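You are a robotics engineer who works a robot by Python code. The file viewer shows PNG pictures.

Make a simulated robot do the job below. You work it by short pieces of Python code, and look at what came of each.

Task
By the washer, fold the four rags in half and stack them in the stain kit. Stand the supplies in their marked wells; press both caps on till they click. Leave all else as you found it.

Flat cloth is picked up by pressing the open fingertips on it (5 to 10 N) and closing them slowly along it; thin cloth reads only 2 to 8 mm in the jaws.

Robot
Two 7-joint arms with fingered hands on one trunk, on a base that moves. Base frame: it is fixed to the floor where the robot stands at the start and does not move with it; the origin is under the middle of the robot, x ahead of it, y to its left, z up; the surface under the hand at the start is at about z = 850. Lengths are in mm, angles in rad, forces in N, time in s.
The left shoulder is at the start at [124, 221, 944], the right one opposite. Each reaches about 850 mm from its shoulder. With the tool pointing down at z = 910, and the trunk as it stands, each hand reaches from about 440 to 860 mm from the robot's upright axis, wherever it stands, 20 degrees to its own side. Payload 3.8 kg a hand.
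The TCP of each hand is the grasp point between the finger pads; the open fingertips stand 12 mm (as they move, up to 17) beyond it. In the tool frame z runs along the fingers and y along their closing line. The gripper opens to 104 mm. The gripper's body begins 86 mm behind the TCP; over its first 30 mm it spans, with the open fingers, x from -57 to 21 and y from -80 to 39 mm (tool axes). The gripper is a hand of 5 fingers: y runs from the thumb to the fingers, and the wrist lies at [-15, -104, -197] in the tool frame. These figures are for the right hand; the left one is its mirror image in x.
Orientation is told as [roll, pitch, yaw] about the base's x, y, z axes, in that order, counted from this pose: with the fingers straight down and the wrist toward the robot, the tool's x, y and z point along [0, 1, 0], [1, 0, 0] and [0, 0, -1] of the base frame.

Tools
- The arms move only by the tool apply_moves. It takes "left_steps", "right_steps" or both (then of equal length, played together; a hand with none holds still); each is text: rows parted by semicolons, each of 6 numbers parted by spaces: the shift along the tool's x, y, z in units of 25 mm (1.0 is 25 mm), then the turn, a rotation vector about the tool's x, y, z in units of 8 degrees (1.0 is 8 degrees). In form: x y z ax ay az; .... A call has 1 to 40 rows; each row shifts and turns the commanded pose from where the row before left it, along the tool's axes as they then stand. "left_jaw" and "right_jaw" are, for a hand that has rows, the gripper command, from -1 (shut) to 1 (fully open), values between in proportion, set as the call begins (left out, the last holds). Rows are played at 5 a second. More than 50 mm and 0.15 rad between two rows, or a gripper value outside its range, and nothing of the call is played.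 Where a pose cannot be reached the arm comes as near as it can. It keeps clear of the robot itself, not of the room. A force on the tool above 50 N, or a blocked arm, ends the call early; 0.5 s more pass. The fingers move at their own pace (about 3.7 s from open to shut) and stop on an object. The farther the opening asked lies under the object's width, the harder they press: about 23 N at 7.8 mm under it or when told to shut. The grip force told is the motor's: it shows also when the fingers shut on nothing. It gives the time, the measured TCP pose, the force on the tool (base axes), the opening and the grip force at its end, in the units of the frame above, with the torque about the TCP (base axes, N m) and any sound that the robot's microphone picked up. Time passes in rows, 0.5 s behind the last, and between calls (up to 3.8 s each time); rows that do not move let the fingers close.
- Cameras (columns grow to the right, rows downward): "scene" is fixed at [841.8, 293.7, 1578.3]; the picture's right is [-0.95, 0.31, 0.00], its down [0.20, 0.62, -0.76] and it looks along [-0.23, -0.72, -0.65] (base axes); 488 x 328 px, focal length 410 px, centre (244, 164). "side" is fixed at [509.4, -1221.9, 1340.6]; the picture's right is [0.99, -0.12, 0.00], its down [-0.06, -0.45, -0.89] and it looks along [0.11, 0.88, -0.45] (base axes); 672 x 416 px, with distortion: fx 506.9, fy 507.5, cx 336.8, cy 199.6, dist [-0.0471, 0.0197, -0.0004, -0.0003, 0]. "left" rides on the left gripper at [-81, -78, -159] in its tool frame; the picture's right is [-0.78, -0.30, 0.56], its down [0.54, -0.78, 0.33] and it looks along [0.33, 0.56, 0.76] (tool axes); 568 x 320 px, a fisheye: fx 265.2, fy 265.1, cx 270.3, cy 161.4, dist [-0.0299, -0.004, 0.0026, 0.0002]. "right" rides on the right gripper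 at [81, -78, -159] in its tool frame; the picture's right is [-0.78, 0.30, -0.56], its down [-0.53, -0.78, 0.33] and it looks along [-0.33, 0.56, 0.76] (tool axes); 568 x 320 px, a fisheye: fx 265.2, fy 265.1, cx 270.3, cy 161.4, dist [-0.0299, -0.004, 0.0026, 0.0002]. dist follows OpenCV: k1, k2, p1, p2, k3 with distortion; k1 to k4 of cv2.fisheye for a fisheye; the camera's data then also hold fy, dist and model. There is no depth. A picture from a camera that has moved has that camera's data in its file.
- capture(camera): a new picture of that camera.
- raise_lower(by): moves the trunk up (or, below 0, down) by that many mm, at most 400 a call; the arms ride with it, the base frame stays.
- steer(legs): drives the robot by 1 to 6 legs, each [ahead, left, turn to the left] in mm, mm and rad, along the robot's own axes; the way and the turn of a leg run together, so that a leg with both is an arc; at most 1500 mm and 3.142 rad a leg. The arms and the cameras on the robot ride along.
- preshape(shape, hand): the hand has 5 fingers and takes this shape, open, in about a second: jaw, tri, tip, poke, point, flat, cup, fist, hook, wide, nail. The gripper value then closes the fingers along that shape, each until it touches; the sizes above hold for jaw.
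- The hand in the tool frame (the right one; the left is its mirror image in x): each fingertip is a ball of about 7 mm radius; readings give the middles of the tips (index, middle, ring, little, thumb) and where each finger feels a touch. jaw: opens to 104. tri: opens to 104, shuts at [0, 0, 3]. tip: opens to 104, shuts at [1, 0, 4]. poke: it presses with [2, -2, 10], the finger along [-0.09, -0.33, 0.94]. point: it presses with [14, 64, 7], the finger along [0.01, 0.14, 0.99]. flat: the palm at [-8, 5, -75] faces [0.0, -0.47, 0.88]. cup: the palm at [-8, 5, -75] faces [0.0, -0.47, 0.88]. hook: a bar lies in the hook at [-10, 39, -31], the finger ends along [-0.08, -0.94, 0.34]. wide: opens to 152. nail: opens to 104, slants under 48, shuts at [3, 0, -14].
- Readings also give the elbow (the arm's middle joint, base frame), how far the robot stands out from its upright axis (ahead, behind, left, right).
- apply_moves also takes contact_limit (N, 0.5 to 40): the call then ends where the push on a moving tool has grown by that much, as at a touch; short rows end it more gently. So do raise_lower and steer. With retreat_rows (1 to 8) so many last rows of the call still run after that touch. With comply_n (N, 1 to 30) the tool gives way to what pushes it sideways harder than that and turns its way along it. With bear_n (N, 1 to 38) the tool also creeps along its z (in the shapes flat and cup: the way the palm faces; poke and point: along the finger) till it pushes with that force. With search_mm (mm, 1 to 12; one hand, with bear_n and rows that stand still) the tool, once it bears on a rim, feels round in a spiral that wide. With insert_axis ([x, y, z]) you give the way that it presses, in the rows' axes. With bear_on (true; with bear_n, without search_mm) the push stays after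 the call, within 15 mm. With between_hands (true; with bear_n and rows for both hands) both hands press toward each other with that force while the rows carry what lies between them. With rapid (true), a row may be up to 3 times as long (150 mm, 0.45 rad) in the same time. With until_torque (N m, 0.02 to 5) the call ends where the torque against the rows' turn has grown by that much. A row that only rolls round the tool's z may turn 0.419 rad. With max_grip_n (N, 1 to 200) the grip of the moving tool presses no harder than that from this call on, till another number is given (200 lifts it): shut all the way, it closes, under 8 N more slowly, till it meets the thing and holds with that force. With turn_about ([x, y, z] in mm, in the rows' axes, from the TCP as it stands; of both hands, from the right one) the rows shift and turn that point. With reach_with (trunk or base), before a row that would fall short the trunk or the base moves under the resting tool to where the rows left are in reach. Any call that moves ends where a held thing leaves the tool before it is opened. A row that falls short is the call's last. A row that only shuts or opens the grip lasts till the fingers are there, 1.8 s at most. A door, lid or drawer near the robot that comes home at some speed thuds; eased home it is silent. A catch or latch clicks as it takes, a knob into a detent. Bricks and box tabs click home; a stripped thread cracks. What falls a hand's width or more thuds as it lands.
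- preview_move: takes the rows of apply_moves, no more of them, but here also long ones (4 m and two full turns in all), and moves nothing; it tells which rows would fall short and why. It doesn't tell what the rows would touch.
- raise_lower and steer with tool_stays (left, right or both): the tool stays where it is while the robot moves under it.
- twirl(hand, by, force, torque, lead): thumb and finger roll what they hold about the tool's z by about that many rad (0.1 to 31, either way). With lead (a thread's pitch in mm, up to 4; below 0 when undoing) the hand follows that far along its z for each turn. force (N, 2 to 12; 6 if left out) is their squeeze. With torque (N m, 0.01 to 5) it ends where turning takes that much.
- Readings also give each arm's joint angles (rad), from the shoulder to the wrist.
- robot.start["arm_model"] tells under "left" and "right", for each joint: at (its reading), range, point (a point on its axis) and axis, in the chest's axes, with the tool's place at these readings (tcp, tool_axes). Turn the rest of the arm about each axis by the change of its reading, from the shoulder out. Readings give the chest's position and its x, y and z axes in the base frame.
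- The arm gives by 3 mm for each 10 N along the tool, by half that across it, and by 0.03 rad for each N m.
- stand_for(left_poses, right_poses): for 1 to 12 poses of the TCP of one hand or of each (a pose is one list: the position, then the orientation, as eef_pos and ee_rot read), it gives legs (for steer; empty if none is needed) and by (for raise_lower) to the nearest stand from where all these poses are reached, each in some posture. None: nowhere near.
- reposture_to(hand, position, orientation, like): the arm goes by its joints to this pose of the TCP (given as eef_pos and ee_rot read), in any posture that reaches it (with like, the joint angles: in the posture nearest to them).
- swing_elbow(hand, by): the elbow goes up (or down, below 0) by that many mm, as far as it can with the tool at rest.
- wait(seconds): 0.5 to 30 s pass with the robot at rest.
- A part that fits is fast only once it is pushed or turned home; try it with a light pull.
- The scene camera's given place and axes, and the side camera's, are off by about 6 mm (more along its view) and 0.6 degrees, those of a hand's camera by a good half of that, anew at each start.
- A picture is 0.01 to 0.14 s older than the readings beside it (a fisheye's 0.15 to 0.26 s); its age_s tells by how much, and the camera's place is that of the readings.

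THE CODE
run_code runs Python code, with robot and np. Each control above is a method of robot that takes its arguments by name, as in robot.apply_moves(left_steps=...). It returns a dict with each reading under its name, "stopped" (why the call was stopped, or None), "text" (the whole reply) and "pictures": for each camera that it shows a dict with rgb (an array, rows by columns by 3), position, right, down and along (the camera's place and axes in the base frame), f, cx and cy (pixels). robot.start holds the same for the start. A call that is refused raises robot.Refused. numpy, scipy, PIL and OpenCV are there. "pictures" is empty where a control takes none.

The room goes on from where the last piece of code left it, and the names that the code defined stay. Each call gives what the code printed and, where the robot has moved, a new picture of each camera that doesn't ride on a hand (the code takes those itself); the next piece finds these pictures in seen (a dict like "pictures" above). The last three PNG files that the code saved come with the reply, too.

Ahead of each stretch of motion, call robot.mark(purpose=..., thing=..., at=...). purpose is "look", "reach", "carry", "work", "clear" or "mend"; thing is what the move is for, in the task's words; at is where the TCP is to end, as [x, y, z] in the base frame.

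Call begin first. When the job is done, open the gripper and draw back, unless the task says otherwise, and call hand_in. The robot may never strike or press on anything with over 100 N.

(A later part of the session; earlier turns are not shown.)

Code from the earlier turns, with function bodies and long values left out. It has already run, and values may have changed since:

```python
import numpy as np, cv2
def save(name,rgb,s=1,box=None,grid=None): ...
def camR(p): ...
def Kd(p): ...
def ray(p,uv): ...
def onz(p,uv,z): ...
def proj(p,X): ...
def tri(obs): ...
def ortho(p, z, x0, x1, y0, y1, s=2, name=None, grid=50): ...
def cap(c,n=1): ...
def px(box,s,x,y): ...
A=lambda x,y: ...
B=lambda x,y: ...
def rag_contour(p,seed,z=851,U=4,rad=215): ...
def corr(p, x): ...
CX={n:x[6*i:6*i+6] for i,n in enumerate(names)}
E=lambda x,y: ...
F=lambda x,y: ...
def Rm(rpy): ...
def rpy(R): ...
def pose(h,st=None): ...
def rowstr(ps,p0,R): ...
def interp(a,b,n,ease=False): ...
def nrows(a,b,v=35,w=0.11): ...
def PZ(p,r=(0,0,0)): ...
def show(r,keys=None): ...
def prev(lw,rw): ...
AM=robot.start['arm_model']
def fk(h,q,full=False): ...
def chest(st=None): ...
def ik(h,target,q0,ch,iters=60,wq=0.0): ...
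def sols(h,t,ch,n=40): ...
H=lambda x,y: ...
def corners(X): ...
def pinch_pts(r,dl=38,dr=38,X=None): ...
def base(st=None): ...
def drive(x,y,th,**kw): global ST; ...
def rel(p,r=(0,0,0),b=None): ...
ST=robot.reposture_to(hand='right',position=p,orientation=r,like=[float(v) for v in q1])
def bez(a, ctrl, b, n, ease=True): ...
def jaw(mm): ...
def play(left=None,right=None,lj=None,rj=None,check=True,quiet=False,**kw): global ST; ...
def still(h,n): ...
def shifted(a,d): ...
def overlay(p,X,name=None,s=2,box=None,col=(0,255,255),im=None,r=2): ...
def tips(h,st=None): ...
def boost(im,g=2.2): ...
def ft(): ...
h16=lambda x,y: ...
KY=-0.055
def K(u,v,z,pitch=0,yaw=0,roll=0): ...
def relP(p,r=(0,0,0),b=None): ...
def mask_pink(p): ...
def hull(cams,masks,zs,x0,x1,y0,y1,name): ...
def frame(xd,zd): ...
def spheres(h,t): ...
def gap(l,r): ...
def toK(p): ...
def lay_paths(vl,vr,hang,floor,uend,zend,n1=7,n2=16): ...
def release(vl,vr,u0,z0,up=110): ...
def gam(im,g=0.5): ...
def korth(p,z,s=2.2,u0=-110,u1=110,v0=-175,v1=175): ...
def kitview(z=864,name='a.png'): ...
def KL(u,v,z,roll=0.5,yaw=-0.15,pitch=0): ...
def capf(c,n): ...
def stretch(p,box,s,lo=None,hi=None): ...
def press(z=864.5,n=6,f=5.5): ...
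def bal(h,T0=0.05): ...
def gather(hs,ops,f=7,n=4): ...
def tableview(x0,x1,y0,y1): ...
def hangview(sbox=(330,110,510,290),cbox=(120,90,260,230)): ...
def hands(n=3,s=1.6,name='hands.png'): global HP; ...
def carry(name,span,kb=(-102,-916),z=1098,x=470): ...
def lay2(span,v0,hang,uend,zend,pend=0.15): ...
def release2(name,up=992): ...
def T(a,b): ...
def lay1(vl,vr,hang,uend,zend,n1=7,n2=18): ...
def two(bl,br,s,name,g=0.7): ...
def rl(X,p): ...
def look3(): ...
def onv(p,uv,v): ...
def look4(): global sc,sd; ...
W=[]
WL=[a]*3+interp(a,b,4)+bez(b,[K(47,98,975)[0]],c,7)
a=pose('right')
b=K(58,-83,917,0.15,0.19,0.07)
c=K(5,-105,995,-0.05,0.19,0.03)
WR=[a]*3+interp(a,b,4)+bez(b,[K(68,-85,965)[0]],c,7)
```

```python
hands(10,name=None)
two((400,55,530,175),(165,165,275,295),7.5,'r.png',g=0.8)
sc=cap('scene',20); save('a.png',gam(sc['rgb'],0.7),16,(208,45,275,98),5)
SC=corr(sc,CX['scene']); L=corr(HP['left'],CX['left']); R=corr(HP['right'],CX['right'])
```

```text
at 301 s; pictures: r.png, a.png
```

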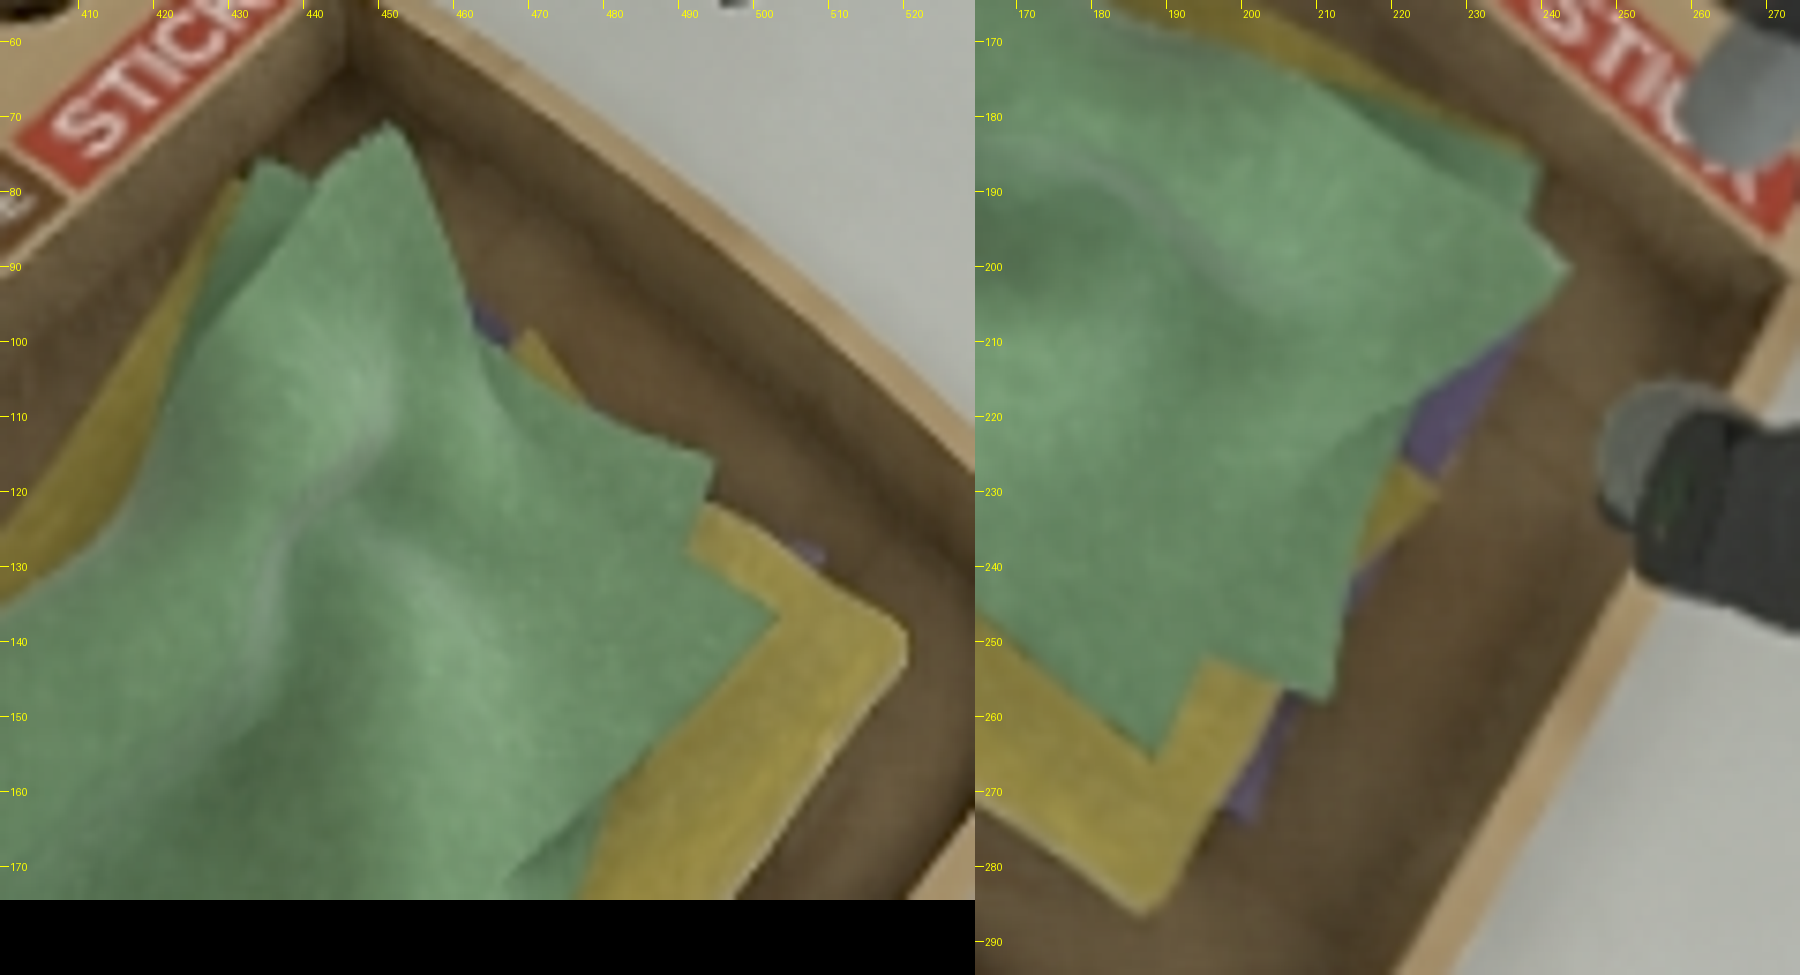

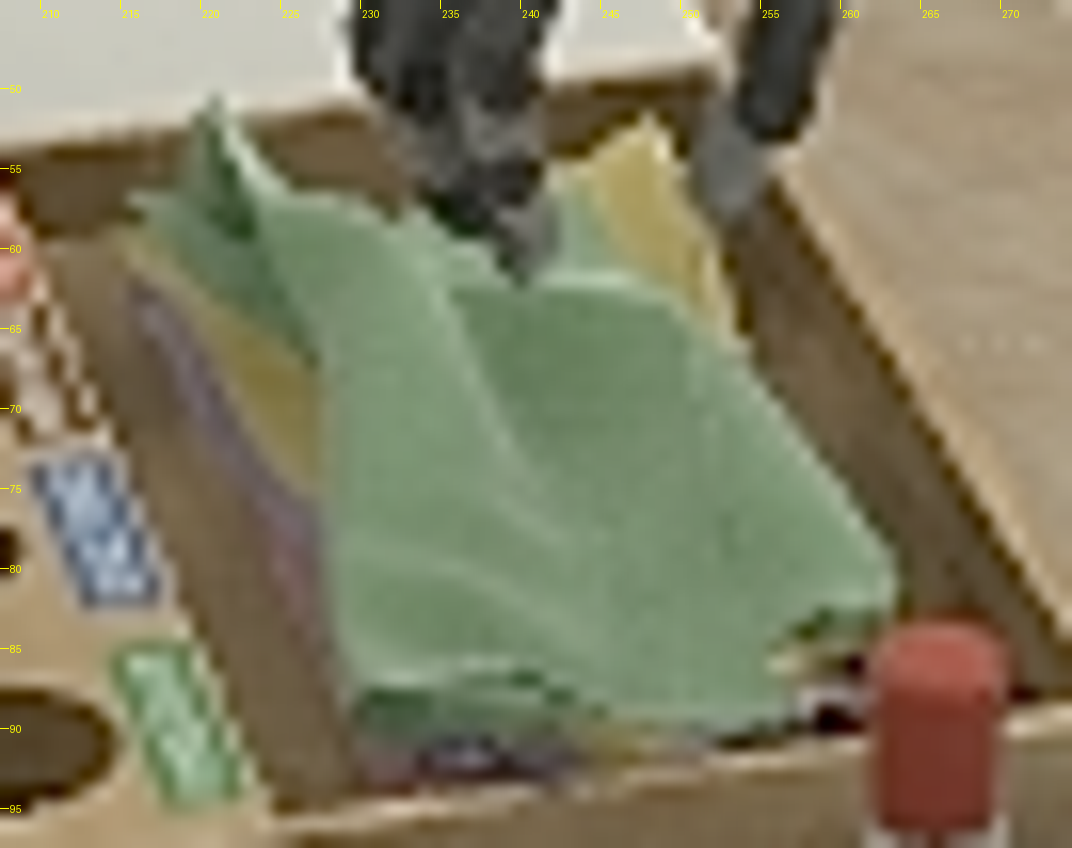

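```python
def T2(*obs):
    r=tri(list(obs)); return np.round(toK(r[0]),0),np.round(np.hstack(r[1]),1)
print('yel top',T2((L,(431,78)),(SC,(214.8,59))))
print('gr low tip',T2((L,(434,75.5)),(SC,(215.5,57))))
print('gr up tip',T2((L,(451.5,70.5)),(SC,(221,50.5))))
print('yel near',T2((L,(520.5,140)),(SC,(248,51.7))))
print('gr top R',T2((L,(503.5,137)),(SC,(244,55.3))))
print('gr fold L',T2((L,(480/1.6,315/1.6)),(SC,(229.5,87.5))))
print('gr top L',T2((L,(521/1.6,435/1.6)),(SC,(257,89))))
for uv in [(247,62),(240,61.8),(235,61),(233,59),(262.5,80)]:
    print(uv,[np.round(onv(SC,uv,v)) for v in (-70,-50,-30)] if uv[0]<260 else [np.round(onv(SC,uv,v)) for v in (80,95,110)])
print('yel bot',[np.round(toK(onz(L,(470.5,98.3),z))) for z in (872,878,884)],[np.round(toK(onz(R,(226.5,230.3),z))) for z in (872,878,884)])
```

```text
yel top (array([  69., -104.,  886.]), array([ 0.5,  1.9, -0.5, -0.5]))
gr low tip (array([  65., -107.,  892.]), array([ 0.4,  1.7, -0.4, -0.4]))
gr up tip (array([  42., -115.,  911.]), array([ 0.5,  2.3, -0.5, -0.5]))
yel near (array([ -64., -122.,  888.]), array([-0.1, -0.3,  0.1,  0. ]))
gr top R (array([ -45., -112.,  880.]), array([ 0. ,  0.2, -0. , -0. ]))
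gr fold L (array([ 64., 114., 888.]), array([-0.,  0., -0.,  0.]))
gr top L (array([-24., 134., 880.]), array([-0.2, -1. ,  0.3,  0.1]))
(247, 62) [array([-45., -70., 874.]), array([-40., -50., 884.]), array([-34., -30., 895.])]
(240, 61.8) [array([-19., -70., 878.]), array([-14., -50., 889.]), array([ -9., -30., 899.])]
(235, 61) [array([ -0., -70., 884.]), array([  5., -50., 894.]), array([  9., -30., 905.])]
(233, 59) [array([  7., -70., 893.]), array([ 12., -50., 903.]), array([ 16., -30., 913.])]
(262.5, 80) [array([-59.,  80., 879.]), array([-54.,  95., 888.]), array([-49., 110., 896.])]
yel bot [array([  20., -127.,  872.]), array([  18., -123.,  878.]), array([  15., -120.,  884.])] [array([  21., -122.,  872.]), array([  18., -121.,  878.]), array([  16., -119.,  884.])]
at 301 s; pictures: none, as the robot has not moved
```

```python
def tipK(u,v,z,pitch,yaw,roll=0,off=(-11,49,4)):
    p,Rr=K(u,v,z,pitch,yaw,roll); return (p-Rr@np.array(off,float),Rr)
print(np.round(K(0,0,0,0,0)[1],2))
a=pose('right'); s=tipK(77,-98,905,0.36,0.2); d=tipK(75.5,-98,883.5,0.36,0.2)
w=bez(a,[a[0]*0.4+s[0]*0.6+[0,0,40]],s,11)
print([gap(pose('left'),q)[0] for q in w], toK(s[0]),toK(d[0]))
robot.mark(purpose='mend',thing='yellow rag',at=[float(v) for v in d[0]])
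play(None,w,None,jaw(84)); ft()
hands(6,name=None)
two((380,20,530,175),(150,130,300,295),6,'r.png',g=0.8)
sc=cap('scene',12); save('a.png',gam(sc['rgb'],0.7),14,(200,30,275,98),5)
```

```text
[[ 0.05  1.    0.  ]
 [ 1.   -0.05  0.  ]
 [ 0.    0.   -1.  ]]
[48, 47, 46, 47, 50, 53, 58, 64, 69, 75, 79] [ 31.25 -96.05 926.01] [ 29.75 -96.05 904.51]
t 303.9 stopped: None
right [479.8, -1046.3, 925.8] [0.0, 0.363, 0.15] F [-0.1, 0.1, 0.4] T [-0.03, 0.0, -0.01] w 84.9 g 0.0 q [1.588, 0.496, -1.288, 1.347, 1.236, -1.513, 0.593] el [198.1, -1265.8, 1096.2]
{"right joints allow a turn about the tool's z of": [1.571, -1.222], 'trunk travel left (down, up)': [-206.0, 250.0], 'robot x, y, heading': [-102.8, -908.4, -0.067], 'stands out': [680.0, 340.0, 480.0, 410.0], 'chest position': [-87.1, -911.2, 1133.0]}
['left_fingertips: [[-6.1, 19.2, 3.9], [11.2, 19.5, 2.4], [27.6, 19.8, 0.2], [42.6, 22.5, -11.9], [-0.2, -19.9, 3.0]]', 'right_fingertips: [[5.8, 49.6, 4.2], [-10.5, 48.6, 3.9], [-27.5, 50.0, 0.1], [-43.0, 50.2, -14.3], [0.3, -49.8, 2.9]]']
at 304 s; pictures: scene, side, r.png, a.png
```

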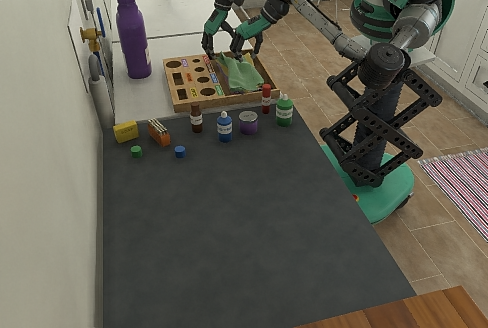

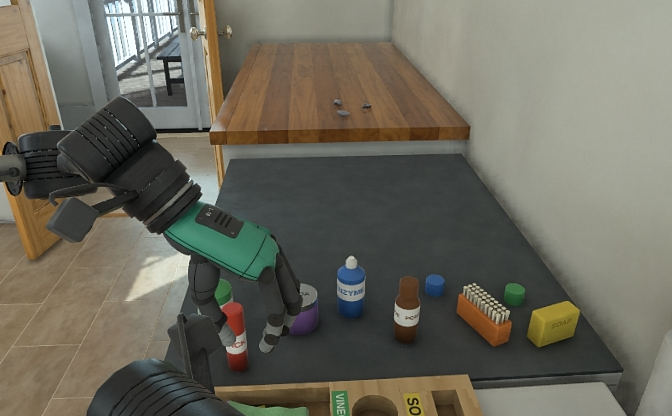

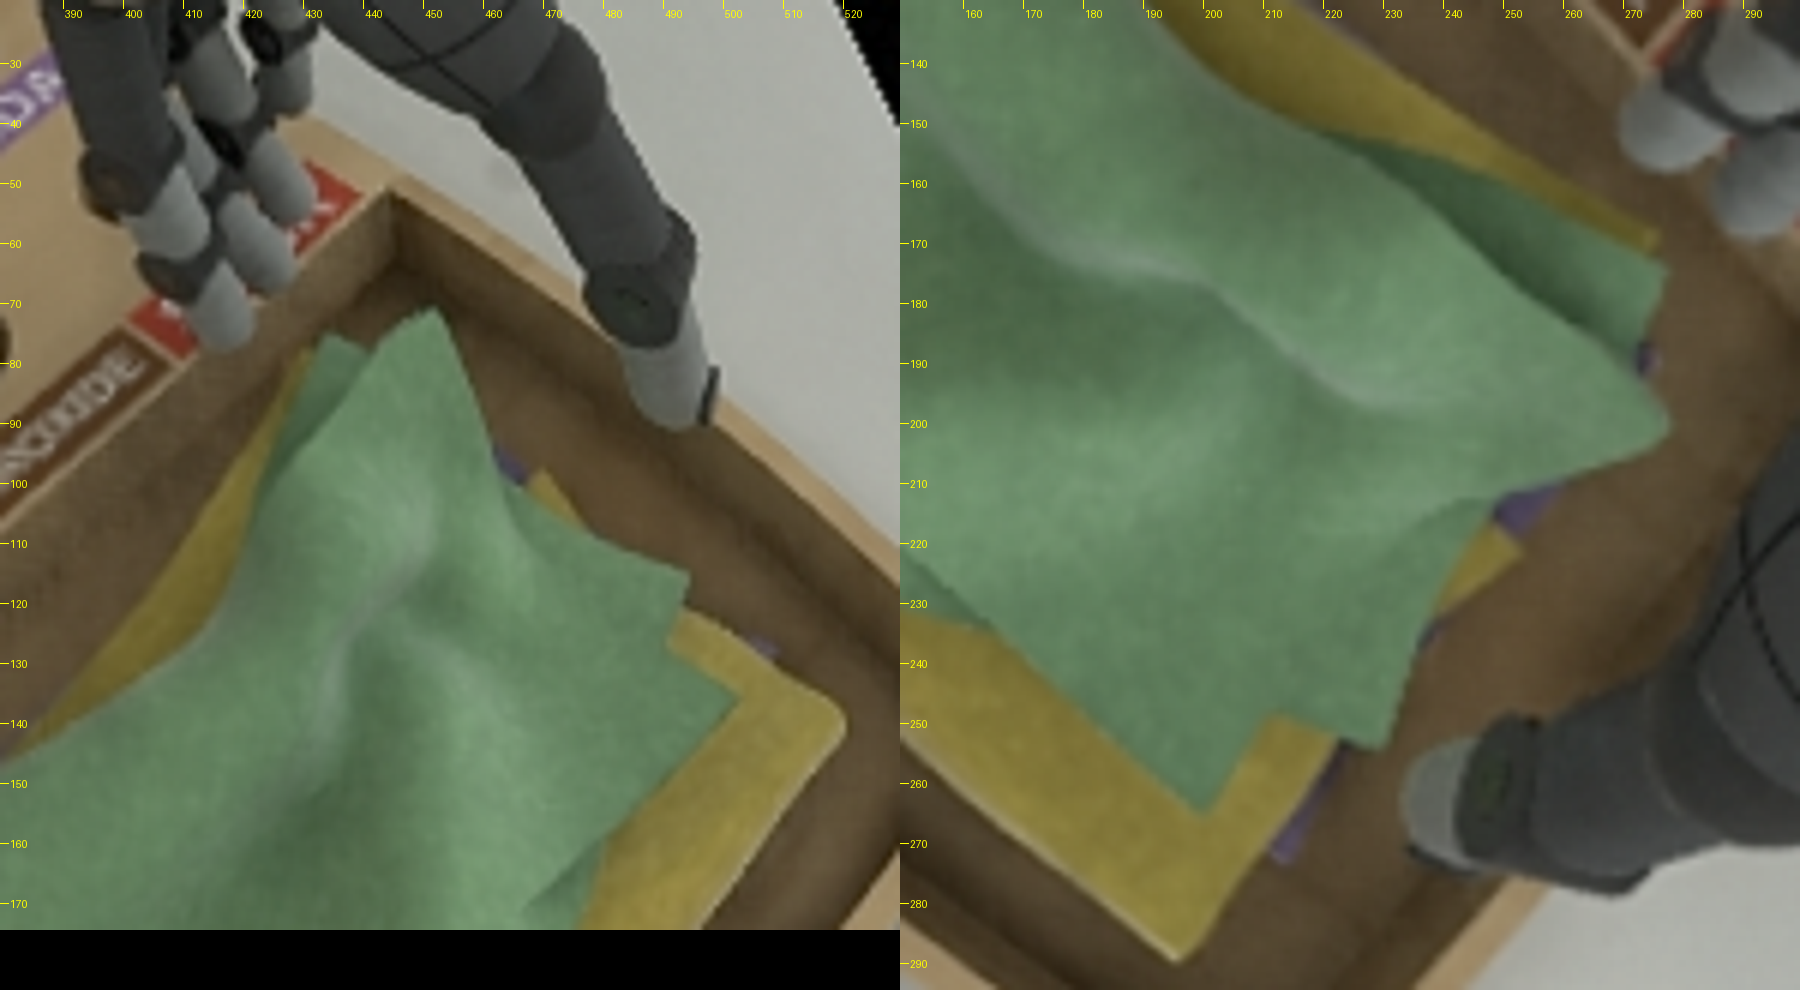

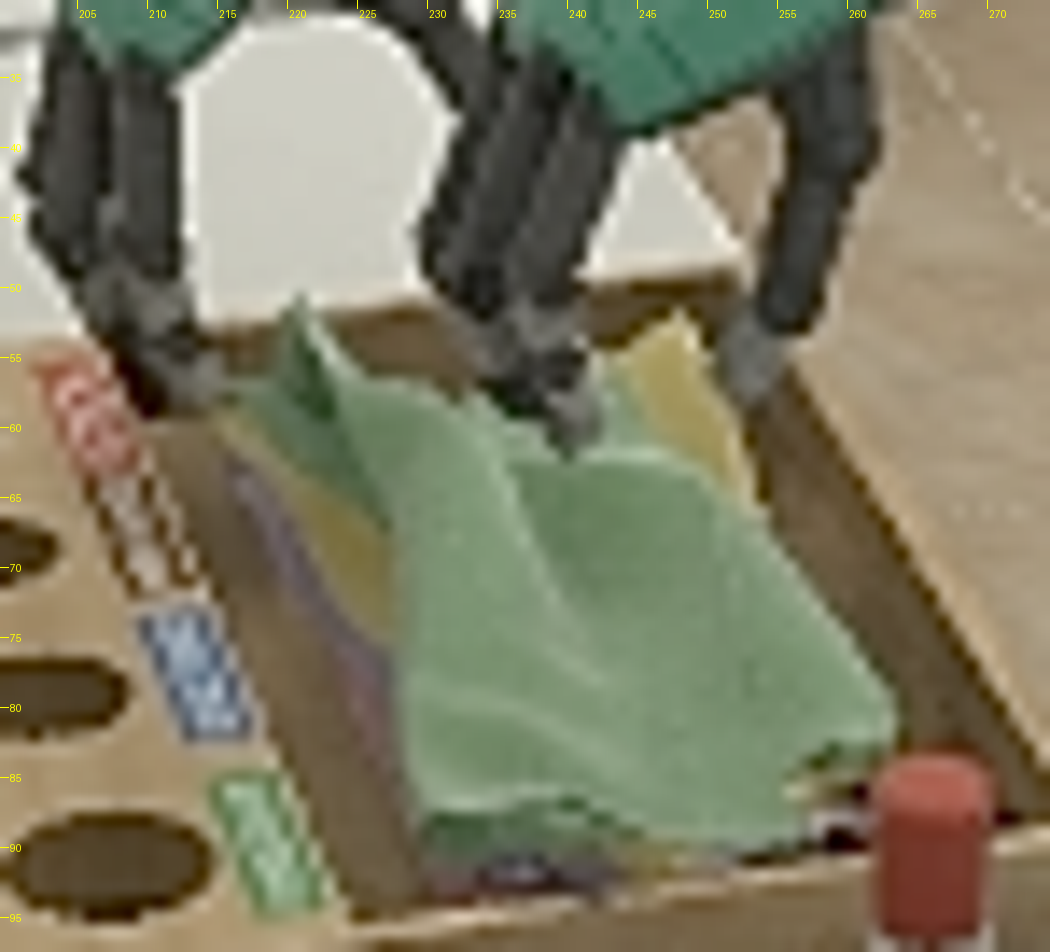

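```python
d=tipK(75.5,-94,884,0.26,0.2); e=tipK(49,-94,884,0.26,0.12)
w=interp(pose('right'),d,4)+interp(d,e,6)
play(None,w,contact_limit=4); ft()
hands(6,name=None)
two((380,20,530,175),(150,130,300,295),6,'r.png',g=0.8)
sc=cap('scene',12); save('a.png',gam(sc['rgb'],0.7),14,(200,30,275,98),5)
```

```text
t 306.4 stopped: None
right [451.7, -1036.3, 900.7] [0.0, 0.253, 0.067] F [0.0, 0.1, 0.3] T [-0.03, -0.01, -0.01] w 84.9 g 0.0 q [1.527, 0.613, -1.326, 1.625, 1.112, -1.44, 0.848] el [179.1, -1294.8, 1079.9]
{"right joints allow a turn about the tool's z of": [1.92, -1.92], 'trunk travel left (down, up)': [-206.0, 250.0], 'robot x, y, heading': [-102.8, -908.4, -0.067], 'stands out': [650.0, 340.0, 480.0, 440.0], 'chest position': [-87.2, -911.3, 1132.6]}
['left_fingertips: [[-6.1, 19.2, 3.9], [11.2, 19.5, 2.4], [27.6, 19.8, 0.2], [42.6, 22.5, -11.9], [-0.2, -19.9, 3.0]]', 'right_fingertips: [[5.8, 49.6, 4.2], [-10.5, 48.6, 3.9], [-27.5, 50.0, 0.1], [-43.0, 50.2, -14.3], [0.3, -49.8, 2.9]]']
at 307 s; pictures: scene, side, r.png, a.png
```

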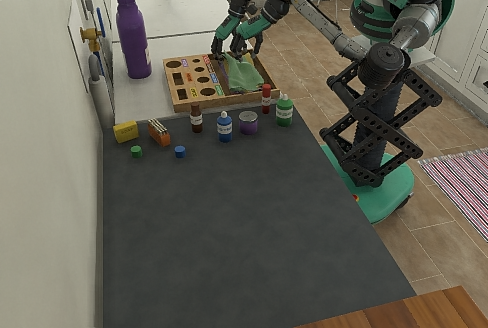

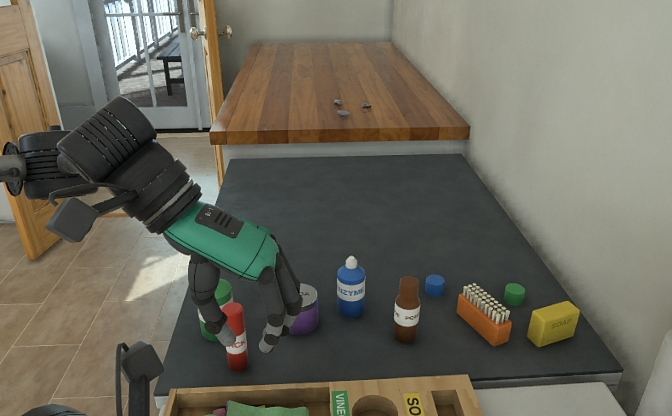

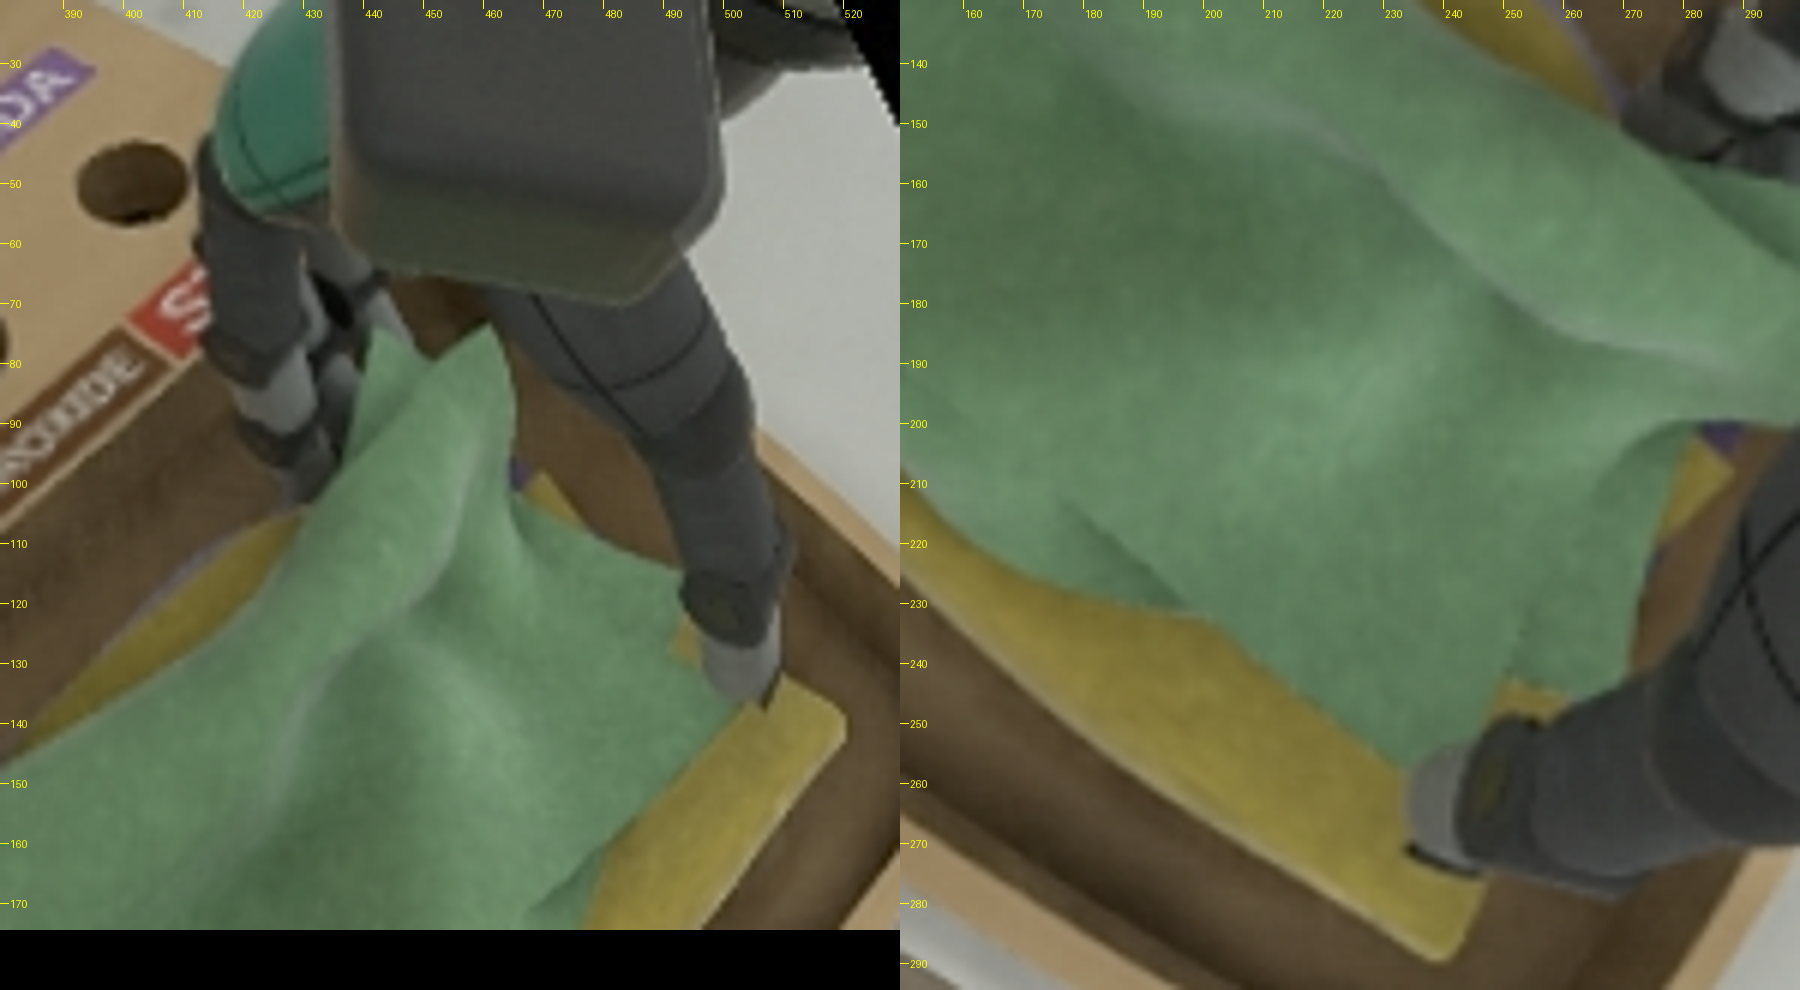

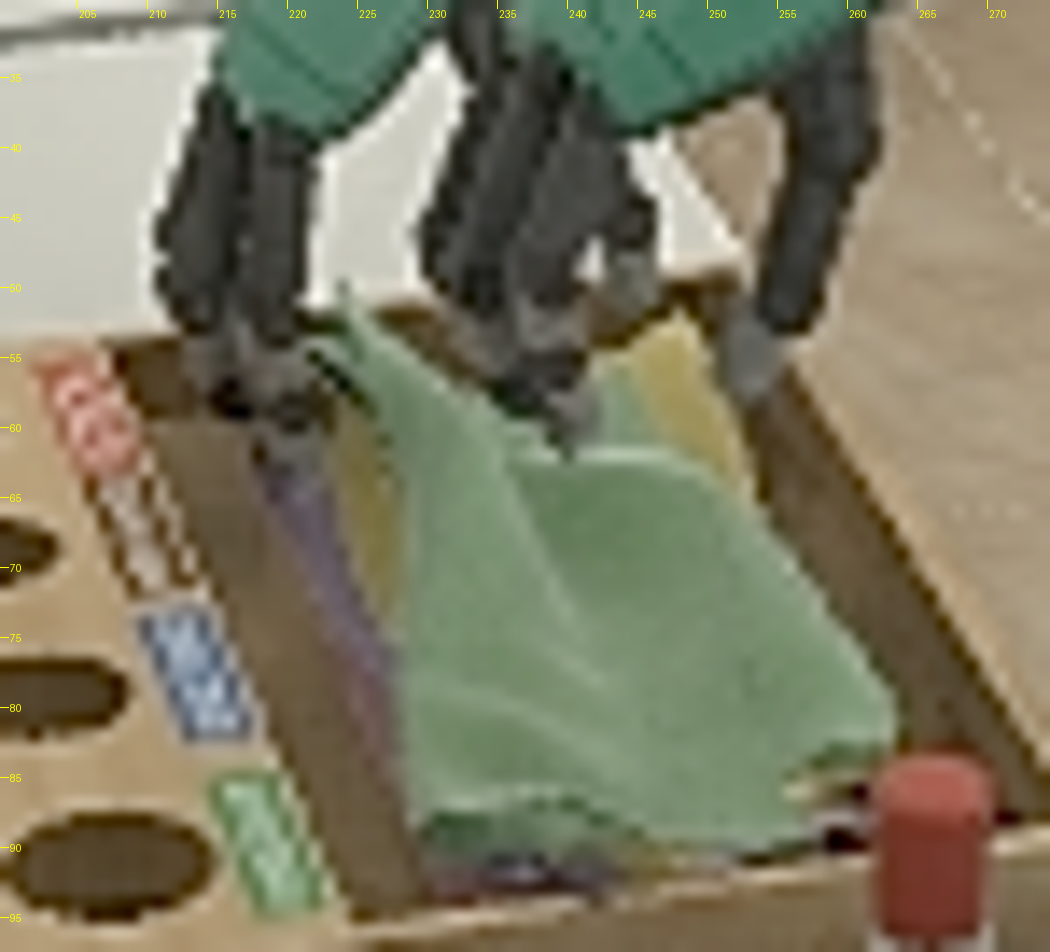

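```python
ch=chest(); print(type(ch),ch)
b0=base(); 
def Rz(a): return np.array([[np.cos(a),-np.sin(a),0],[np.sin(a),np.cos(a),0],[0,0,1]])
def chest_at(x,y,th,dz=0):
    Rr=Rz(th-b0[2]); return (np.array([x,y,dz])+Rr@(ch[0]-np.array([b0[0],b0[1],0])),Rr@ch[1])
qL=np.array(ST['left_joint angles']); print(ik('left',pose('left'),qL,ch)[:3])
TP={'soap':PZ((868,-722,882),(0,0,-1.4)),'soapW':PZ((680,-856,895),(0,0,KY)),'brush':PZ((783,-695,872),(0,0,0.25)),'brush2':PZ((783,-695,872),(0,0,-0.3)),'brushW':PZ((673,-960,897),(0,0,KY)),
'soda':PZ((526,-649,890),(0,0,-0.2)),'sodaW':PZ((668,-1068,900),(0,0,-0.5)),'stick':PZ((443,-721,925),(0,0,-0.2)),'stickW':PZ((584,-1067,935),(0,0,-0.4)),
'perox':PZ((670,-694,920),(0,0,-0.1)),'enz':PZ((604,-628,905),(0,0,0)),'vin':PZ((412,-650,905),(0,0,-0.2)),'vinW':PZ((597,-844,915),(0,0,-0.1)),'capB':PZ((740,-599,863),(0,0,0)),'capG':PZ((854,-637,863),(0,0,0))}
rg=np.array(AM['left']['range'])
for cand in [(15,-900,-0.055,0),(15,-900,-0.055,-80),(15,-850,-0.055,-80),(15,-900,-0.2,-80),(15,-850,-0.2,-80)]:
    c=chest_at(*cand); print(cand)
    for k,t in TP.items():
        q,e,er,pp=ik('left',t,qL,c); print('  %-7s e %.0f %.2f'%(k,e,er),np.round(q,2),'marg %.2f'%np.min(np.minimum(q-rg[:,0],rg[:,1]-q)),'el',np.round(pp[3]))
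```

```text
<class 'tuple'> (array([ -87.2, -911.3, 1132.6]), array([[ 0.98,  0.06,  0.16],
       [-0.06,  1.  , -0.01],
       [-0.16,  0.  ,  0.99]]))
(array([ 1.4 ,  0.75, -0.99,  1.9 ,  0.93, -1.48,  0.83]), np.float64(0.00024375506418995884), np.float64(1.003332402962123e-06))
(15, -900, -0.055, 0)
  soap    e 145 0.11 [ 1.61  0.19 -0.95  0.16  1.55 -1.36 -1.49] marg 0.13 el [ 374. -669. 1107.]
  soapW   e 0 0.00 [ 1.38  0.43 -1.14  1.37  0.72 -1.32  0.85] marg 0.69 el [ 350. -602. 1041.]
  brush   e 0 0.00 [ 1.46  0.36 -1.08  0.74  0.72 -1.1   0.68] marg 0.70 el [ 361. -619. 1063.]
  brush2  e 0 0.00 [ 1.47  0.38 -1.01  0.6   1.14 -0.97 -0.13] marg 0.56 el [ 360. -613. 1069.]
  brushW  e 0 0.00 [ 1.44  0.14 -1.2   1.16  0.66 -1.34  0.94] marg 0.54 el [ 365. -685. 1052.]
  soda    e 0 0.00 [ 1.03  1.37 -0.93  2.13  1.04 -1.06  0.67] marg 0.39 el [ 170. -407. 1086.]
  sodaW   e 0 0.00 [ 1.51 -0.14 -1.2   0.77  0.86 -1.09  0.45] marg 0.26 el [ 358. -766. 1073.]
  stick   e 0 0.00 [ 1.08  1.37 -0.91  2.47  0.98 -1.28  0.96] marg 0.04 el [ 171. -407. 1091.]
  stickW  e 0 0.00 [ 1.48  0.03 -1.23  1.32  0.75 -1.38  0.84] marg 0.43 el [ 366. -717. 1062.]
  perox   e 0 0.00 [ 1.31  0.83 -1.    1.54  0.93 -1.25  0.57] marg 0.76 el [ 295. -497. 1051.]
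  enz     e 0 0.00 [ 1.16  1.14 -0.95  1.83  0.96 -1.21  0.71] marg 0.68 el [ 225. -436. 1062.]
  vin     e 5 0.01 [ 0.98  1.78 -0.95  2.51  1.1  -0.9   0.83] marg 0.00 el [  82. -393. 1164.]
  vinW    e 0 0.00 [ 1.33  0.63 -1.12  1.79  0.75 -1.46  0.96] marg 0.55 el [ 325. -546. 1038.]
  capB    e 0 0.00 [ 1.32  0.72 -1.    1.05  0.97 -1.03  0.32] marg 0.97 el [ 312. -522. 1045.]
  capG    e 61 0.03 [ 1.58  0.18 -1.17  0.1   1.18 -0.82 -0.05] marg 0.06 el [ 373. -675. 1091.]
(15, -900, -0.055, -80)
  soap    e 147 0.12 [ 1.63  0.32 -0.94  0.46  1.52 -1.45 -1.29] marg 0.42 el [ 369. -629. 1034.]
  soapW   e 0 0.00 [ 1.51  0.41 -1.09  1.36  0.8  -1.45  0.8 ] marg 0.56 el [ 360. -606.  997.]
  brush   e 0 0.00 [ 1.58  0.37 -1.06  0.76  0.76 -1.24  0.64] marg 0.73 el [ 366. -617. 1017.]
  brush2  e 0 0.00 [ 1.59  0.39 -0.99  0.63  1.12 -1.12 -0.11] marg 0.60 el [ 364. -609. 1022.]
  brushW  e 0 0.00 [ 1.57  0.13 -1.15  1.15  0.74 -1.45  0.89] marg 0.53 el [ 373. -689. 1010.]
  soda    e 0 0.00 [ 1.17  1.35 -0.83  2.13  1.21 -1.25  0.6 ] marg 0.39 el [ 179. -409. 1017.]
  sodaW   e 0 0.00 [ 1.64 -0.15 -1.14  0.76  0.92 -1.21  0.41] marg 0.25 el [ 361. -770. 1032.]
  stick   e 0 0.00 [ 1.25  1.31 -0.78  2.43  1.22 -1.48  0.9 ] marg 0.08 el [ 190. -413. 1020.]
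  stickW  e 0 0.00 [ 1.62 -0.   -1.16  1.27  0.85 -1.48  0.79] marg 0.40 el [ 371. -727. 1024.]
  perox   e 0 0.00 [ 1.45  0.8  -0.96  1.52  1.   -1.4   0.52] marg 0.61 el [ 308. -503. 1000.]
  enz     e 0 0.00 [ 1.3   1.11 -0.88  1.82  1.06 -1.38  0.65] marg 0.62 el [ 239. -440. 1000.]
  vin     e 2 0.00 [ 1.14  1.8  -0.77  2.51  1.41 -1.08  0.72] marg 0.00 el [  70. -394. 1090.]
  vinW    e 0 0.00 [ 1.46  0.6  -1.05  1.77  0.86 -1.59  0.92] marg 0.41 el [ 339. -555.  991.]
  capB    e 0 0.00 [ 1.44  0.73 -0.96  1.07  0.99 -1.19  0.3 ] marg 0.82 el [ 319. -520.  994.]
  capG    e 53 0.04 [ 1.71  0.18 -1.09  0.1   1.09 -0.95 -0.05] marg 0.06 el [ 375. -674. 1051.]
(15, -850, -0.055, -80)
  soap    e 154 0.10 [ 1.64  0.24 -0.96  0.41  1.5  -1.45 -1.24] marg 0.38 el [ 373. -604. 1036.]
  soapW   e 0 0.00 [ 1.54  0.27 -1.12  1.26  0.77 -1.45  0.84] marg 0.56 el [ 369. -596. 1002.]
  brush   e 0 0.00 [ 1.6   0.27 -1.08  0.72  0.73 -1.25  0.7 ] marg 0.67 el [ 371. -597. 1021.]
  brush2  e 0 0.00 [ 1.59  0.32 -1.01  0.64  1.08 -1.11 -0.01] marg 0.61 el [ 369. -581. 1022.]
  brushW  e 0 0.00 [ 1.61 -0.04 -1.17  0.96  0.72 -1.42  0.9 ] marg 0.36 el [ 369. -688. 1022.]
  soda    e 0 0.00 [ 1.22  1.2  -0.88  2.15  1.11 -1.35  0.72] marg 0.36 el [ 215. -377. 1000.]
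  sodaW   e 4 0.01 [ 1.83 -0.4  -1.57  0.34  1.43 -1.02  0.35] marg 0.00 el [ 330. -789. 1071.]
  stick   e 0 0.00 [ 1.32  1.08 -0.86  2.41  1.12 -1.63  1.02] marg 0.10 el [ 247. -396. 1000.]
  stickW  e 0 0.00 [ 1.66 -0.18 -1.17  1.05  0.83 -1.43  0.78] marg 0.22 el [ 359. -727. 1037.]
  perox   e 0 0.00 [ 1.48  0.7  -0.99  1.51  0.95 -1.43  0.61] marg 0.58 el [ 326. -478. 1000.]
  enz     e 0 0.00 [ 1.34  1.   -0.92  1.85  0.99 -1.45  0.75] marg 0.55 el [ 264. -410.  994.]
  vin     e 7 0.02 [ 1.2   1.51 -0.79  2.51  1.28 -1.33  0.88] marg 0.00 el [ 141. -346. 1044.]
  vinW    e 0 0.00 [ 1.49  0.45 -1.09  1.69  0.82 -1.62  0.97] marg 0.39 el [ 356. -544.  994.]
  capB    e 0 0.00 [ 1.45  0.67 -1.    1.12  0.94 -1.22  0.41] marg 0.79 el [ 329. -486.  992.]
  capG    e 50 0.03 [ 1.71  0.11 -1.12  0.1   1.06 -0.94  0.04] marg 0.06 el [ 375. -645. 1051.]
(15, -900, -0.2, -80)
  soap    e 128 0.11 [ 1.79  0.31 -0.93  0.03  1.46 -1.54 -1.49] marg 0.00 el [ 403. -687. 1079.]
  soapW   e 0 0.00 [ 1.45  0.65 -1.04  1.54  0.81 -1.5   0.86] marg 0.51 el [ 380. -591.  991.]
  brush   e 0 0.00 [ 1.48  0.67 -1.    1.05  0.76 -1.32  0.72] marg 0.68 el [ 380. -585. 1000.]
  brush2  e 0 0.00 [ 1.48  0.71 -0.94  0.96  1.12 -1.17  0.03] marg 0.84 el [ 375. -572. 1002.]
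  brushW  e 0 0.00 [ 1.52  0.36 -1.11  1.35  0.74 -1.53  0.96] marg 0.47 el [ 401. -673.  999.]
  soda    e 0 0.00 [ 1.08  1.7  -0.82  2.23  1.32 -1.07  0.65] marg 0.28 el [ 169. -409. 1072.]
  sodaW   e 0 0.00 [ 1.58  0.12 -1.12  1.05  0.88 -1.3   0.54] marg 0.52 el [ 399. -745. 1014.]
  stick   e 4 0.01 [ 1.2   1.65 -0.72  2.51  1.35 -1.32  0.92] marg 0.00 el [ 177. -410. 1067.]
  stickW  e 0 0.00 [ 1.58  0.21 -1.12  1.45  0.84 -1.56  0.86] marg 0.45 el [ 403. -719. 1014.]
  perox   e 0 0.00 [ 1.36  1.05 -0.88  1.66  1.05 -1.4   0.58] marg 0.61 el [ 316. -489. 1003.]
  enz     e 0 0.00 [ 1.19  1.41 -0.82  1.94  1.15 -1.3   0.71] marg 0.57 el [ 236. -430. 1028.]
  vin     e 17 0.04 [ 1.16  2.12 -0.85  2.51  1.6  -0.93  0.6 ] marg 0.00 el [  65. -420. 1135.]
  vinW    e 0 0.00 [ 1.41  0.82 -0.99  1.91  0.89 -1.62  0.97] marg 0.39 el [ 358. -545.  991.]
  capB    e 0 0.00 [ 1.33  1.   -0.9   1.26  1.04 -1.2   0.37] marg 0.81 el [ 324. -500.  993.]
  capG    e 21 0.02 [ 1.72  0.35 -1.01  0.1   1.05 -0.97 -0.09] marg 0.06 el [ 404. -676. 1058.]
(15, -850, -0.2, -80)
  soap    e 126 0.10 [ 1.78  0.24 -0.93  0.03  1.47 -1.49 -1.43] marg 0.00 el [ 404. -657. 1076.]
  soapW   e 0 0.00 [ 1.49  0.51 -1.08  1.45  0.77 -1.51  0.91] marg 0.49 el [ 393. -580.  994.]
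  brush   e 0 0.00 [ 1.51  0.57 -1.03  1.02  0.73 -1.35  0.79] marg 0.66 el [ 390. -562. 1002.]
  brush2  e 0 0.00 [ 1.49  0.64 -0.97  0.97  1.06 -1.17  0.13] marg 0.83 el [ 383. -543. 1002.]
  brushW  e 0 0.00 [ 1.56  0.21 -1.14  1.2   0.71 -1.52  0.98] marg 0.49 el [ 402. -669. 1008.]
  soda    e 0 0.00 [ 1.13  1.52 -0.82  2.26  1.2  -1.23  0.79] marg 0.25 el [ 211. -369. 1041.]
  sodaW   e 0 0.00 [ 1.64 -0.07 -1.13  0.79  0.87 -1.24  0.51] marg 0.33 el [ 386. -750. 1030.]
  stick   e 2 0.00 [ 1.27  1.36 -0.77  2.51  1.22 -1.55  1.07] marg 0.00 el [ 249. -387. 1028.]
  stickW  e 0 0.00 [ 1.62  0.04 -1.15  1.26  0.81 -1.52  0.86] marg 0.45 el [ 396. -717. 1025.]
  perox   e 0 0.00 [ 1.4   0.94 -0.92  1.67  0.98 -1.45  0.67] marg 0.56 el [ 338. -464.  999.]
  enz     e 0 0.00 [ 1.24  1.27 -0.84  1.97  1.06 -1.4   0.81] marg 0.54 el [ 266. -399. 1012.]
  vin     e 25 0.06 [ 1.19  1.81 -0.78  2.51  1.45 -1.19  0.82] marg 0.00 el [ 139. -357. 1089.]
  vinW    e 0 0.00 [ 1.45  0.67 -1.04  1.83  0.84 -1.66  1.03] marg 0.35 el [ 378. -535.  991.]
  capB    e 0 0.00 [ 1.35  0.93 -0.93  1.31  0.97 -1.24  0.48] marg 0.77 el [ 337. -466.  990.]
  capG    e 17 0.01 [ 1.72  0.28 -1.05  0.1   1.04 -0.96  0.01] marg 0.06 el [ 405. -649. 1057.]
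at 307 s; pictures: none, as the robot has not moved
```

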